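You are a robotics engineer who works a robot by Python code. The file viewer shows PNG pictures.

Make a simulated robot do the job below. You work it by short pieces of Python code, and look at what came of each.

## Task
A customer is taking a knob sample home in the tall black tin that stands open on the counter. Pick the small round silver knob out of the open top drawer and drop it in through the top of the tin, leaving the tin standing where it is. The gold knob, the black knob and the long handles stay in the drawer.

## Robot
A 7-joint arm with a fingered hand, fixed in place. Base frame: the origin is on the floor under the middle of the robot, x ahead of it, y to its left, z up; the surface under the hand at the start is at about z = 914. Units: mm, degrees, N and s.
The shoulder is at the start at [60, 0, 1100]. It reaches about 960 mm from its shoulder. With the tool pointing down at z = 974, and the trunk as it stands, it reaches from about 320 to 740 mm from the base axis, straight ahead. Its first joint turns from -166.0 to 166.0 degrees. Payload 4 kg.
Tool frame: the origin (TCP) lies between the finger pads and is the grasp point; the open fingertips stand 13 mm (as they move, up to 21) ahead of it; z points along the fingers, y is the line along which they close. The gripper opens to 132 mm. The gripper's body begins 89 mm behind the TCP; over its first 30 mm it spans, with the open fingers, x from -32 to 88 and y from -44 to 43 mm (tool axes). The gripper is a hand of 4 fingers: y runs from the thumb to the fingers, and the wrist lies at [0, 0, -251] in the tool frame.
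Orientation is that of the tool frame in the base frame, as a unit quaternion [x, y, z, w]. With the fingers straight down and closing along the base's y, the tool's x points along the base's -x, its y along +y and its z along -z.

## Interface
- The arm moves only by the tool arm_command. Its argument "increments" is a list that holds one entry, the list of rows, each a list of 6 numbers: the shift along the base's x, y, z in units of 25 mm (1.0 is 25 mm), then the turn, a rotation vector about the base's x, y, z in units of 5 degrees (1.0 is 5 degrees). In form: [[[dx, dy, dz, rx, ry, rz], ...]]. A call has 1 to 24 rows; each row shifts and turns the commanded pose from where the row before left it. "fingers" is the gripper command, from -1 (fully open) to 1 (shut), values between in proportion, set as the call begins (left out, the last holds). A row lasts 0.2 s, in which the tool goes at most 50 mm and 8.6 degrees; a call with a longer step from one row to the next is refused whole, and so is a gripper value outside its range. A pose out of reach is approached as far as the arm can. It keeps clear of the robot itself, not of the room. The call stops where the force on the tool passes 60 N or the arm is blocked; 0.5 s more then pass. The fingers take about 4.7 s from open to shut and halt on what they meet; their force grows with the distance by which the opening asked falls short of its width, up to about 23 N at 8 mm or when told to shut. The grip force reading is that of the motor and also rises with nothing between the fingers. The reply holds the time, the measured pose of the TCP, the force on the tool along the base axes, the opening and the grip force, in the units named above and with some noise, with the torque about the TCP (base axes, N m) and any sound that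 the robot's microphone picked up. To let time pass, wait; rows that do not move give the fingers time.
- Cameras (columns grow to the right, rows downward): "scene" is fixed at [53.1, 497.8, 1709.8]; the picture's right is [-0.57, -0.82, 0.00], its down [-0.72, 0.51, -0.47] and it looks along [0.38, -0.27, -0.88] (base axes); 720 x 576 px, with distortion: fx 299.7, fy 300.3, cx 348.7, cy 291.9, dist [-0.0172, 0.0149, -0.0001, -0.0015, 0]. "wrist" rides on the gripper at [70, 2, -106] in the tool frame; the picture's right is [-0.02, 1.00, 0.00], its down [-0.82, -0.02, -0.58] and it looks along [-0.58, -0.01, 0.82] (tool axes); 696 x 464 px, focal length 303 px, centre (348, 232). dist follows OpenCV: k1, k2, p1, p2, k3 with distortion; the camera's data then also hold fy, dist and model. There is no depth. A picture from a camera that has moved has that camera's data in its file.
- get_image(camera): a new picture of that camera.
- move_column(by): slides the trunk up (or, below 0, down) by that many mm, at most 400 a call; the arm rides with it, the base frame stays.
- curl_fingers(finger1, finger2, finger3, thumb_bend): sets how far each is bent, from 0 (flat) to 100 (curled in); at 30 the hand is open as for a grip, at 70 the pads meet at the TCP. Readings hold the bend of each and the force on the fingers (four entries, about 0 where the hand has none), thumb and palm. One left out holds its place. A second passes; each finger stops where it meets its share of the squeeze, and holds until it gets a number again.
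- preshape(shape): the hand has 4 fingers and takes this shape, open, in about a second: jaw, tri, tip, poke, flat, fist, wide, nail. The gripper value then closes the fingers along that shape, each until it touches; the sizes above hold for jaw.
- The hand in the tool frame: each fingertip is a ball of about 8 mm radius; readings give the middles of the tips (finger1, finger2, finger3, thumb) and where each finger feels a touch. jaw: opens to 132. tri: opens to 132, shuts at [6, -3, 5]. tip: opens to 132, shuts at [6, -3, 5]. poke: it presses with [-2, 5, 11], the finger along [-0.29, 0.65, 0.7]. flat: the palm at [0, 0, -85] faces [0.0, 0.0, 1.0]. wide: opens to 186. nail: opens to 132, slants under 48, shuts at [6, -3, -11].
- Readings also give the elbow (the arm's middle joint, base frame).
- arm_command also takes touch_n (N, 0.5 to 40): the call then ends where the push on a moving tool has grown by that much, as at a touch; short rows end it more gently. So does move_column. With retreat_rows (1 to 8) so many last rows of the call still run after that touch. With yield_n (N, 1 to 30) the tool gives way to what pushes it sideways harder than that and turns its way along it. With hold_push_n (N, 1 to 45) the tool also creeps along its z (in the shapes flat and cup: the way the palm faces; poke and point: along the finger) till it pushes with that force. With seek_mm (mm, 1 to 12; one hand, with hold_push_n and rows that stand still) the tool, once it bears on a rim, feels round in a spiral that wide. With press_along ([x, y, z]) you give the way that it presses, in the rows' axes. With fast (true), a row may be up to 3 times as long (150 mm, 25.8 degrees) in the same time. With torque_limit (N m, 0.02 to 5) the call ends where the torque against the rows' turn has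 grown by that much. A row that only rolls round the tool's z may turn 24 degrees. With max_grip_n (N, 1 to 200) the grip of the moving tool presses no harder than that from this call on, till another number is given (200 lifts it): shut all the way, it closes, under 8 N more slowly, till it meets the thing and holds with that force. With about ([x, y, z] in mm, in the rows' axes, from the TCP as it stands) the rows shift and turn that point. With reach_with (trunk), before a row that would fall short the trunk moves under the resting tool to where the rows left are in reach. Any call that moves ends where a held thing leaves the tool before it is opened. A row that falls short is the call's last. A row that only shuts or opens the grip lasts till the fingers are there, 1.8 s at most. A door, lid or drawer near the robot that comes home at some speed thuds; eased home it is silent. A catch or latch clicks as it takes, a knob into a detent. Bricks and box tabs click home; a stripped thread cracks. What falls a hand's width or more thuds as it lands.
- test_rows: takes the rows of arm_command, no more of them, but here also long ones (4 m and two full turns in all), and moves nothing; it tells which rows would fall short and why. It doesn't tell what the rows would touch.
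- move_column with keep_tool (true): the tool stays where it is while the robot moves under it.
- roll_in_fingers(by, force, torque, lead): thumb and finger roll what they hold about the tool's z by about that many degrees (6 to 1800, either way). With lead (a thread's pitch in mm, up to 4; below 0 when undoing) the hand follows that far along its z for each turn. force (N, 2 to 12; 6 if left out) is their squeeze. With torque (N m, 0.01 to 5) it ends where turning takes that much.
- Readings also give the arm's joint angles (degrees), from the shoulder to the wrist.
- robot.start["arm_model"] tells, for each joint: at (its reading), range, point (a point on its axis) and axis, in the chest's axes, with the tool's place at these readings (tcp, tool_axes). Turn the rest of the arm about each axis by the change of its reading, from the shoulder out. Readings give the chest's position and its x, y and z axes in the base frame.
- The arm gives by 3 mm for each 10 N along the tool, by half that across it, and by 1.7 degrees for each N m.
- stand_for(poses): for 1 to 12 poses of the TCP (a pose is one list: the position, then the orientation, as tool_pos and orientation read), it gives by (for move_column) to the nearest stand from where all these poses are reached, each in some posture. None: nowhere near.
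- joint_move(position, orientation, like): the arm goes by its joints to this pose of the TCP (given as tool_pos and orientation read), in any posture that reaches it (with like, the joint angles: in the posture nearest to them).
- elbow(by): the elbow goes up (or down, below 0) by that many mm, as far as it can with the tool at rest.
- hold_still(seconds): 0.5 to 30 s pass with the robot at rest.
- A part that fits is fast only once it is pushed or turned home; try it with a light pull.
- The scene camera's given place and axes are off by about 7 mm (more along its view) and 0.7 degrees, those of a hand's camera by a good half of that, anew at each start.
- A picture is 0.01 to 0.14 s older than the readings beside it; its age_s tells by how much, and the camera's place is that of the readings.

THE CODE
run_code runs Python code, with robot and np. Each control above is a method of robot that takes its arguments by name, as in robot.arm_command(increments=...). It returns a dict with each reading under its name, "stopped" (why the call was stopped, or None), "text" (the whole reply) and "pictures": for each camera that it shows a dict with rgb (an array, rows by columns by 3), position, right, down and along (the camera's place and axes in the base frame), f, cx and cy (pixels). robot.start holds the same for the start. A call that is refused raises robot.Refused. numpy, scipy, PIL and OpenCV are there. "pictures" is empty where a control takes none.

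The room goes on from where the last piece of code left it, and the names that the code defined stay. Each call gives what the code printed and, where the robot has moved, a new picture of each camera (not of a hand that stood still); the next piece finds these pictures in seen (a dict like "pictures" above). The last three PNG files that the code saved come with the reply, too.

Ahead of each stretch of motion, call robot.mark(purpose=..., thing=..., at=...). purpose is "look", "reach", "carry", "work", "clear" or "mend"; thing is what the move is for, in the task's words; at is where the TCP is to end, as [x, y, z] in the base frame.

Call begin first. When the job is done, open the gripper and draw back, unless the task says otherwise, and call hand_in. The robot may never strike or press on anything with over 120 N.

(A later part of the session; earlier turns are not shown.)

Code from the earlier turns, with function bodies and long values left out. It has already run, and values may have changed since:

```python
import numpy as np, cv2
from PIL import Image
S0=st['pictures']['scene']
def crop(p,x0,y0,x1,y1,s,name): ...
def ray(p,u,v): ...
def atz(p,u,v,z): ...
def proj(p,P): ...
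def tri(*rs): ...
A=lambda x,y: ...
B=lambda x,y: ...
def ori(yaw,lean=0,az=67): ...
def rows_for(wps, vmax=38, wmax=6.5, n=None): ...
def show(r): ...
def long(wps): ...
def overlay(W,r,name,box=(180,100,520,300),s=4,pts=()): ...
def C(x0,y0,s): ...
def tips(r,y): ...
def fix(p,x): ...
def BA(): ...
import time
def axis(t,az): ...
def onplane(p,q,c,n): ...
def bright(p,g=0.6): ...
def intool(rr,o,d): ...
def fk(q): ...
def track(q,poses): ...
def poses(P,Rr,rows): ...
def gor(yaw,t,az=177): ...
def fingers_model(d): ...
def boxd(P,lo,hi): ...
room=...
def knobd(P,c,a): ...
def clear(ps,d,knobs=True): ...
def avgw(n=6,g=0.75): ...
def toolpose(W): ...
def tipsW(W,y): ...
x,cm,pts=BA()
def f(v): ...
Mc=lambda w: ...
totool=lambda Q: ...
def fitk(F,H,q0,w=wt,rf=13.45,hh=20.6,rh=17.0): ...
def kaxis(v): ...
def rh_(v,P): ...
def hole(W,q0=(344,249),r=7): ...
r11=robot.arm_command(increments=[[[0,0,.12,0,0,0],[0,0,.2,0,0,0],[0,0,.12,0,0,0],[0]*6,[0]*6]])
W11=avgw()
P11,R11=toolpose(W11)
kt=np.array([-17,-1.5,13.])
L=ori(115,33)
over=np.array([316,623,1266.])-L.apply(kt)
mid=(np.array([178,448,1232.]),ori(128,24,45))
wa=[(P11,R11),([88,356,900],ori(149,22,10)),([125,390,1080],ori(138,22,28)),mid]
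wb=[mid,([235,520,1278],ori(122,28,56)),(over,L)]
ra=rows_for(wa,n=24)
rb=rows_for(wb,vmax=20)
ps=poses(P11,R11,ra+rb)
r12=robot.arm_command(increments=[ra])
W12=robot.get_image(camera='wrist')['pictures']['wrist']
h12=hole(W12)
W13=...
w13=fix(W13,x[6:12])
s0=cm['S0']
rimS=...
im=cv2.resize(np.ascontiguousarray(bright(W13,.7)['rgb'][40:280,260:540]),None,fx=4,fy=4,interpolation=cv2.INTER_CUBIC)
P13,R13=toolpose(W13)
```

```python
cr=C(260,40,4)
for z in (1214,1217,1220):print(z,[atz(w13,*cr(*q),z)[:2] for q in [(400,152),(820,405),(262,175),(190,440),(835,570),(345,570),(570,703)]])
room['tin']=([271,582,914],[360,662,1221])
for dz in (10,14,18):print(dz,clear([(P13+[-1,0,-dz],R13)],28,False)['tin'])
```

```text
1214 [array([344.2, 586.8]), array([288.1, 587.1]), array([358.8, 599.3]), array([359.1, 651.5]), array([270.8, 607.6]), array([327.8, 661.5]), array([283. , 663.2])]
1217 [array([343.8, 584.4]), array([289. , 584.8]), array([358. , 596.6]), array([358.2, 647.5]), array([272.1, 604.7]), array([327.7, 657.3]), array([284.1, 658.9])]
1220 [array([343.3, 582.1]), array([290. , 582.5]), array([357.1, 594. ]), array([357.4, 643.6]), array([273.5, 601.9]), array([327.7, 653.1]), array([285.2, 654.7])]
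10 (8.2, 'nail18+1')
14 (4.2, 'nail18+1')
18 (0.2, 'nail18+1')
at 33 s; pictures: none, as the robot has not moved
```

```python
T=P13+[-2,2,-14]
robot.mark(purpose="carry",thing="small round silver knob",at=[round(float(v),1) for v in T])
r14=robot.arm_command(increments=[rows_for([(P13,R13),(T,R13)],n=4)])
print(r14['tool_pos'],r14['stopped'],r14['force'],r14['finger forces'])
if r14['stopped'] is None and np.linalg.norm(np.array(r14['tool_pos'])-T)<5:
    robot.mark(purpose="clear",thing="small round silver knob",at=[round(float(v),1) for v in T])
    r15=robot.arm_command(increments=[[[0]*6]],fingers=0.35)
    show(r15)
```

```text
[319.0, 603.2, 1254.9] None [-0.3, 0.8, -0.9] [0.0, 2.5, 2.4, 0.1, 0.0, 0.1]
stopped None
t 35.5
tool_pos [319.2, 603.2, 1255.2]
orientation [0.807, -0.517, -0.049, -0.28]
force [0.4, 0.7, -1.3]
gripper_width 44.3
grip_force 0.1
shape tri
bend [57.0, 57.0, 57.0, 56.0]
finger forces [0.0, 0.0, 0.1, 0.0, 0.0, 0.0]
fingertips [[17.6, 30.0, 4.9], [-18.8, 29.4, 5.0], [-17.3, -28.8, 4.9], [18.8, -30.5, 5.1]]
joint angles [-63.7, 24.8, 4.9, 63.6, -2.7, 58.5, -136.5]
elbow [141.2, 167.0, 1420.1]
chest position [-0.0, 0.3, 1100.6]
mean force [-0.1, -0.07, -0.14]
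joints allow a turn about the tool's z of [330.0, -40.0]
heard thud
at 35 s; pictures: scene, wrist
```

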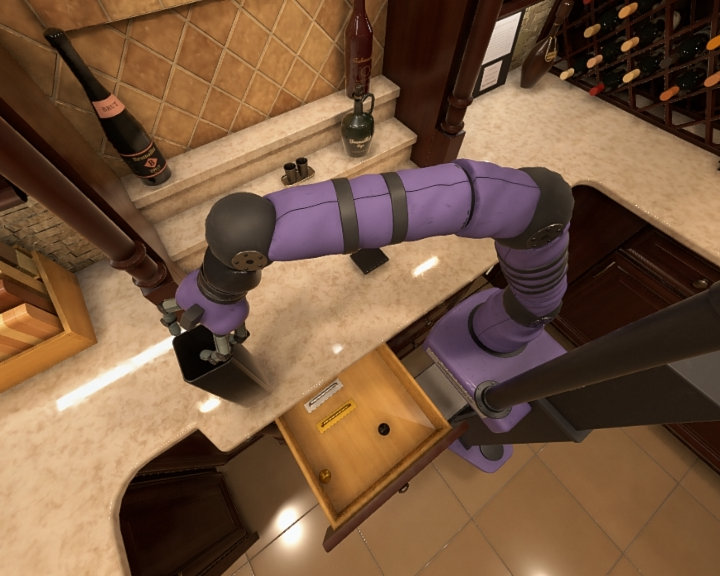

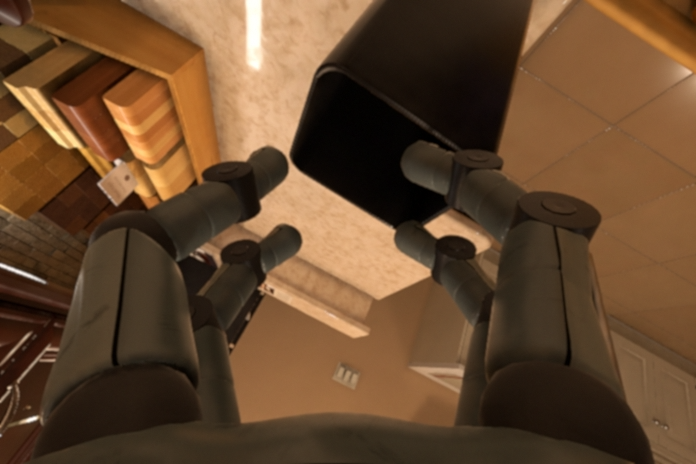

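```python
Sa=seen['scene'];time.sleep(2)
Sb=robot.get_image(camera='scene')['pictures']['scene'];Wb=robot.get_image(camera='wrist')['pictures']['wrist']
im=np.hstack([cv2.resize(np.ascontiguousarray(S['rgb'][290:430,150:290]),None,fx=4,fy=4,interpolation=cv2.INTER_CUBIC) for S in (S0,Sa,Sb)])
Image.fromarray(im).save('a.png');crop(Wb,0,0,696,464,1,'b.png')
```

```text
at 36 s; pictures: a.png, b.png
```

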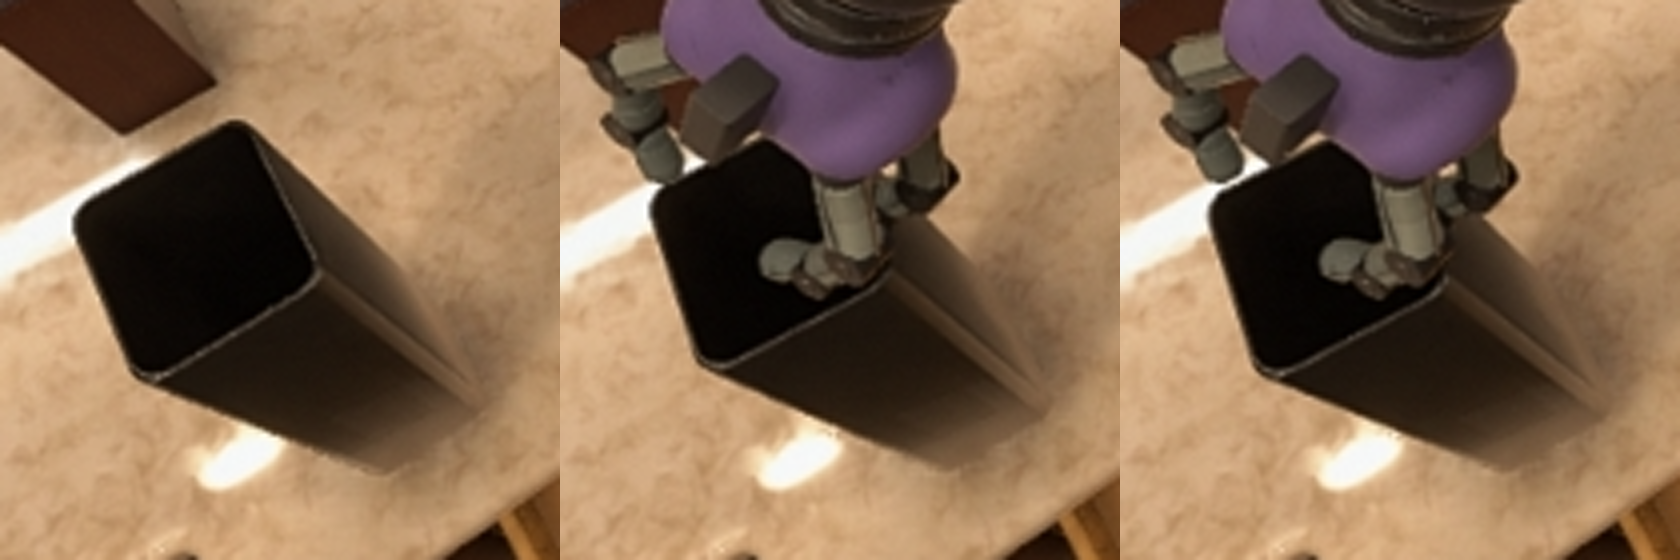

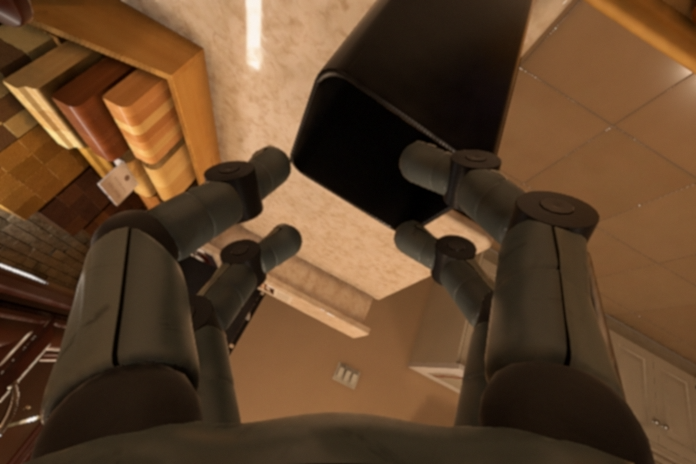

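```python
P15,R15=toolpose(Wb)
E=np.array([300,400,1335.])
rc=rows_for([(P15,R15),(P15+[-6,-35,50],R15),(E,ori(95,18))],vmax=28)
print(robot.test_rows(increments=[rc])['text'])
robot.mark(purpose="clear",thing="tall black tin",at=E.tolist())
r16=robot.arm_command(increments=[rc],fingers=-1)
show(r16)
Se=dict(S0);Se['rgb']=np.mean([robot.get_image(camera='scene')['pictures']['scene']['rgb'] for _ in range(6)],0).astype(np.uint8)
d=np.abs(cv2.GaussianBlur(Se['rgb'].astype(float),(0,0),1)-cv2.GaussianBlur(S0['rgb'].astype(float),(0,0),1)).max(2)
Image.fromarray(np.clip(d*4,0,255).astype(np.uint8)).resize((1440,1152)).save('a.png')
crop(Se,100,250,500,576,3,'b.png')
```

```text
every row is in reach
fingertips at the last pose, as now bent (base frame): [[274.0, 382.0, 1322.0], [270.0, 416.0, 1332.0], [327.0, 420.0, 1340.0], [331.0, 385.0, 1330.0]]
stopped None
t 38.7
tool_pos [301.4, 398.1, 1336.7]
orientation [0.728, -0.667, -0.053, -0.148]
force [-0.8, 0.1, -0.2]
gripper_width 131.9
grip_force 0.0
shape tri
bend [30.0, 30.0, 30.0, 30.0]
finger forces [0.0, 0.0, 0.0, 0.0, 0.1, 0.0]
fingertips [[18.6, 74.4, 5.2], [-18.7, 74.0, 6.0], [-17.7, -74.1, 6.7], [19.6, -74.0, 5.0]]
joint angles [-54.7, 5.9, 2.8, 70.8, 2.8, 85.4, -127.4]
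elbow [100.9, 63.7, 1463.3]
chest position [-0.0, 0.4, 1100.6]
joints allow a turn about the tool's z of [300.0, -40.0]
at 39 s; pictures: scene, wrist, a.png, b.png
```

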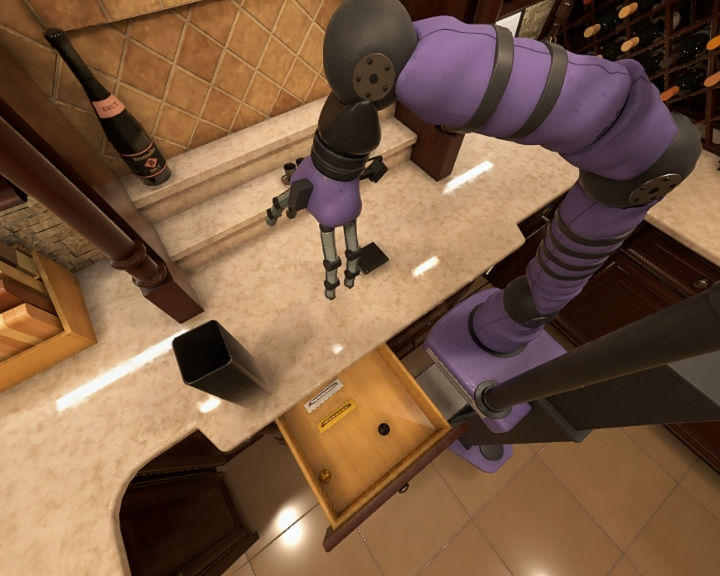

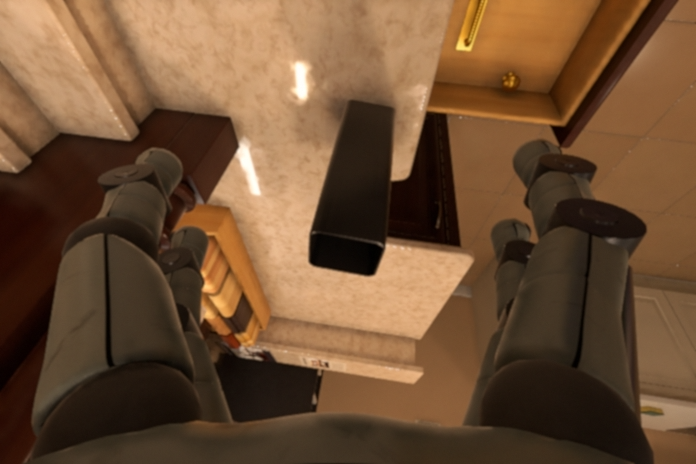

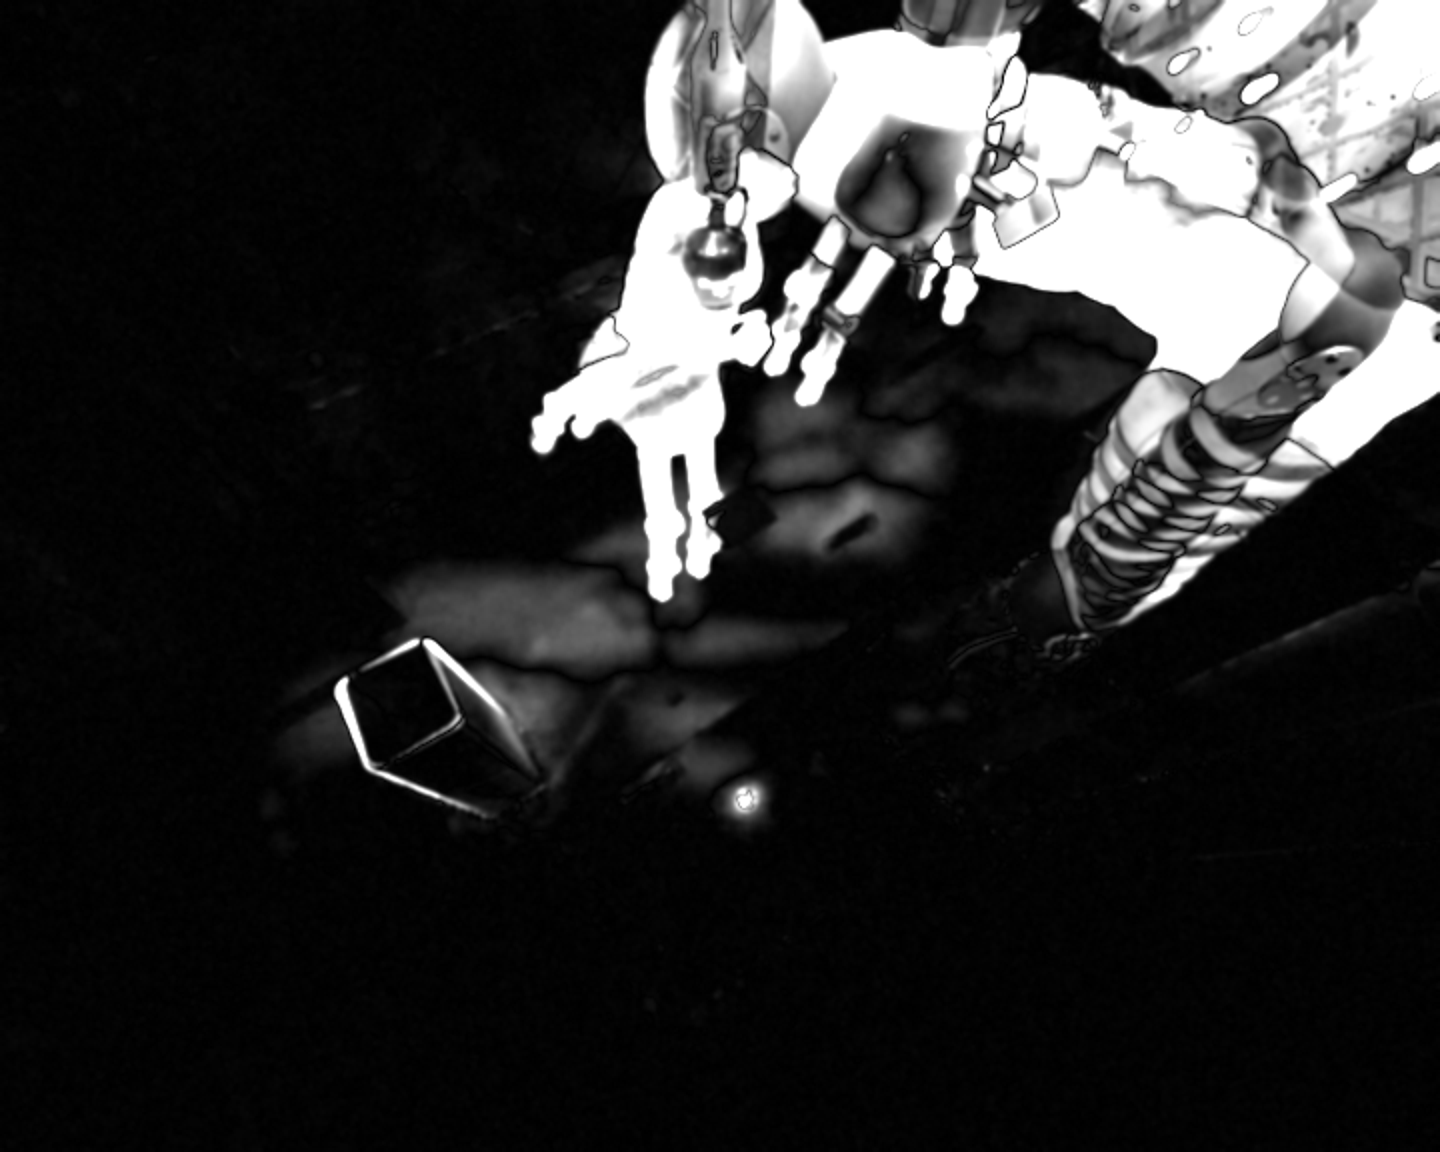

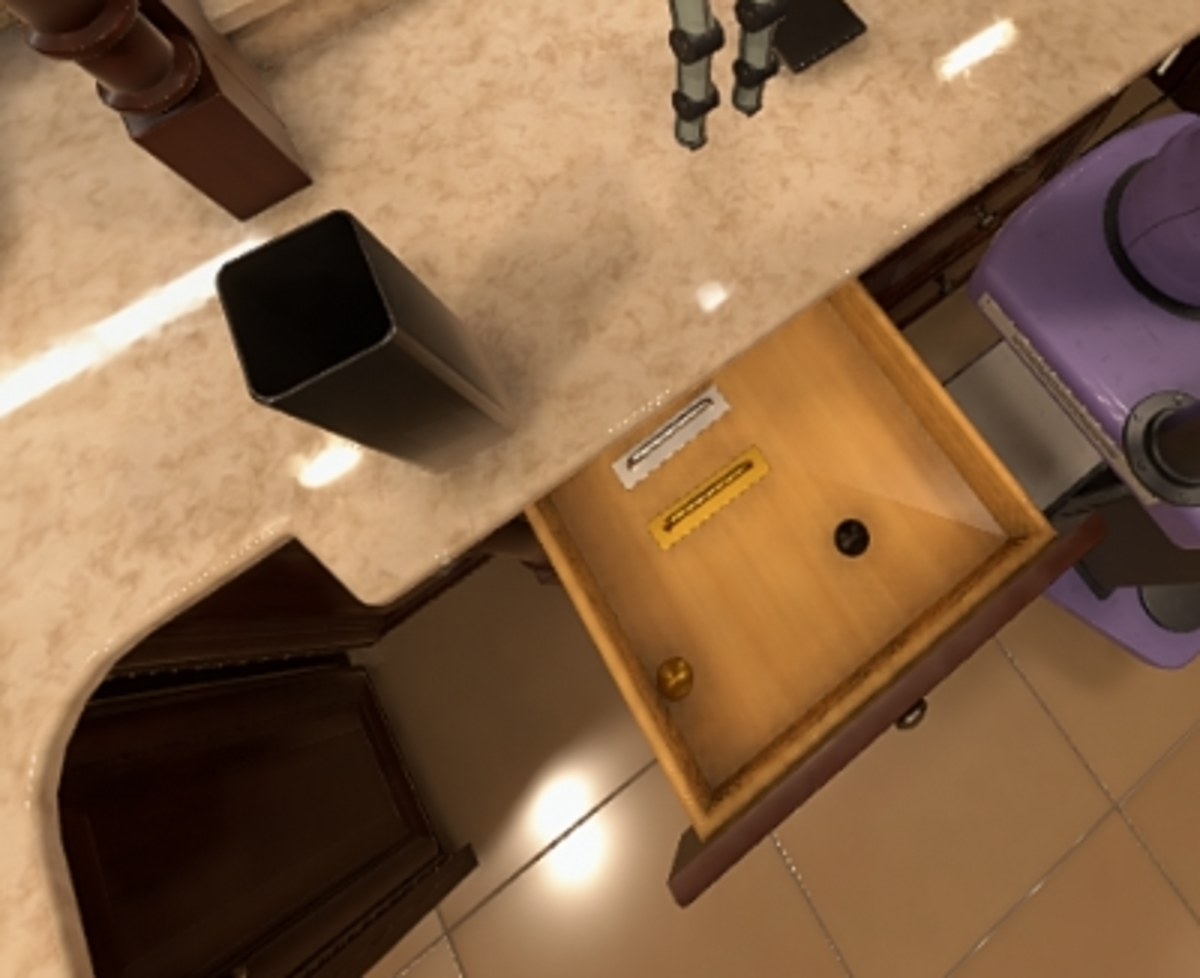

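```python
We=avgw();we=fix(We,x[6:12]);cb=C(100,250,3)
print('base now',[atz(we,*q,914) for q in [(348,99),(394,107)]])
print('top now, wrist',[atz(we,*q,1214.5) for q in [(309,231),(386,244),(376,276),(307,264)]])
print('top now, scene',[atz(s0,*cb(*q),1214.5) for q in [(398,338),(258,410),(212,270),(348,205)]])
print('top before',[atz(s0,*B(*q),1214.5) for q in [(548,475),(275,645),(160,380),(425,228)]])
crop(We,220,40,500,320,4,'a.png')
```

```text
base now [array([355.1, 582.2, 914. ]), array([273.5, 587.7, 914. ])]
top now, wrist [array([ 357.6,  579.3, 1214.5]), array([ 268.9,  584.3, 1214.5]), array([ 272.3,  658.1, 1214.5]), array([ 365.2,  652.3, 1214.5])]
top now, scene [array([ 267.7,  583.2, 1214.5]), array([ 275.1,  660.3, 1214.5]), array([ 364.3,  653.6, 1214.5]), array([ 356.9,  573.9, 1214.5])]
top before [array([ 274.5,  582.6, 1214.5]), array([ 274.2,  661.1, 1214.5]), array([ 362.7,  661.3, 1214.5]), array([ 363. ,  581.2, 1214.5])]
at 39 s; pictures: a.png
```

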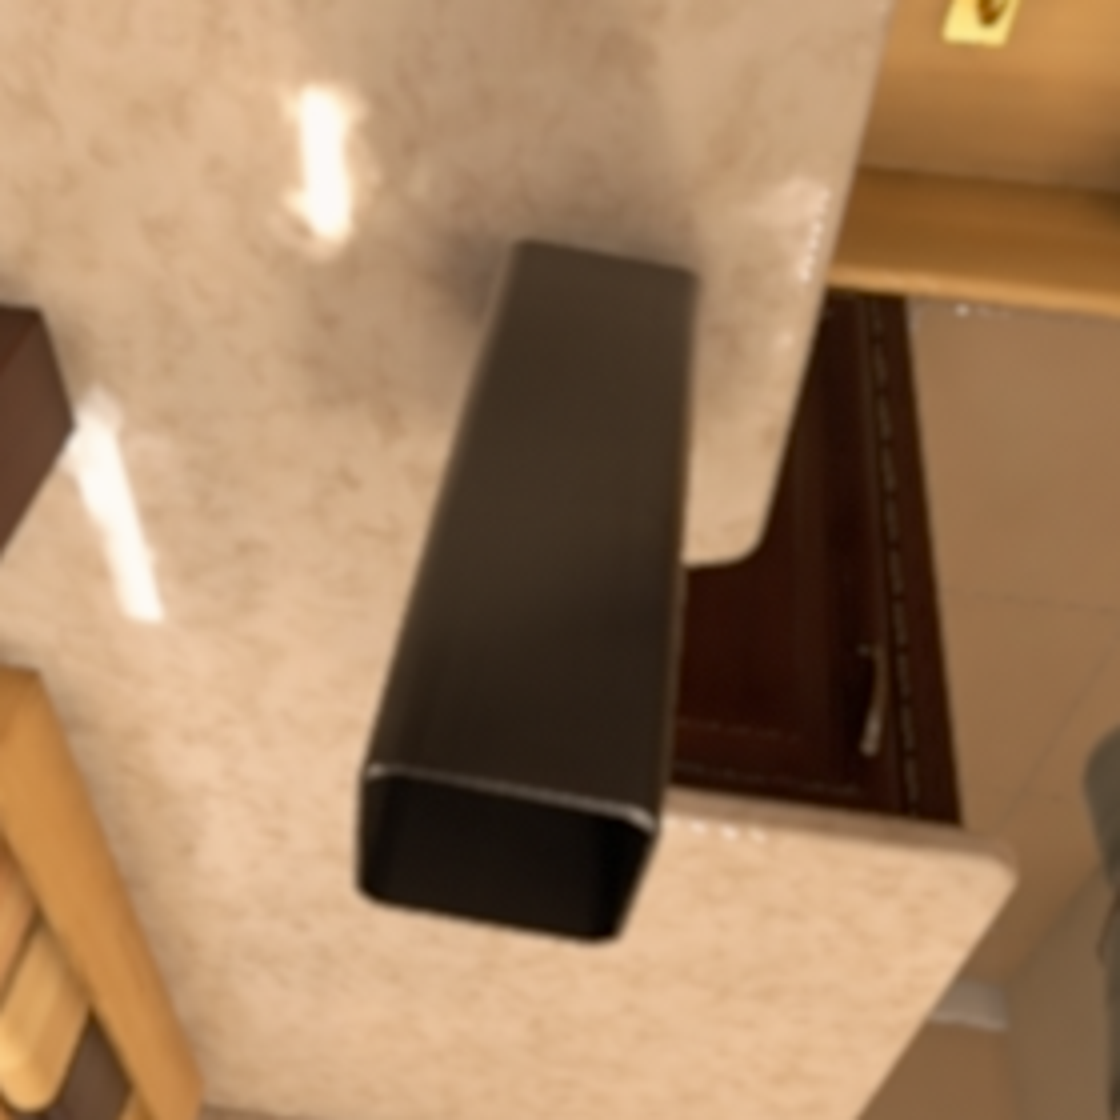

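Request:
hand_in()

```text
Handed in.
```

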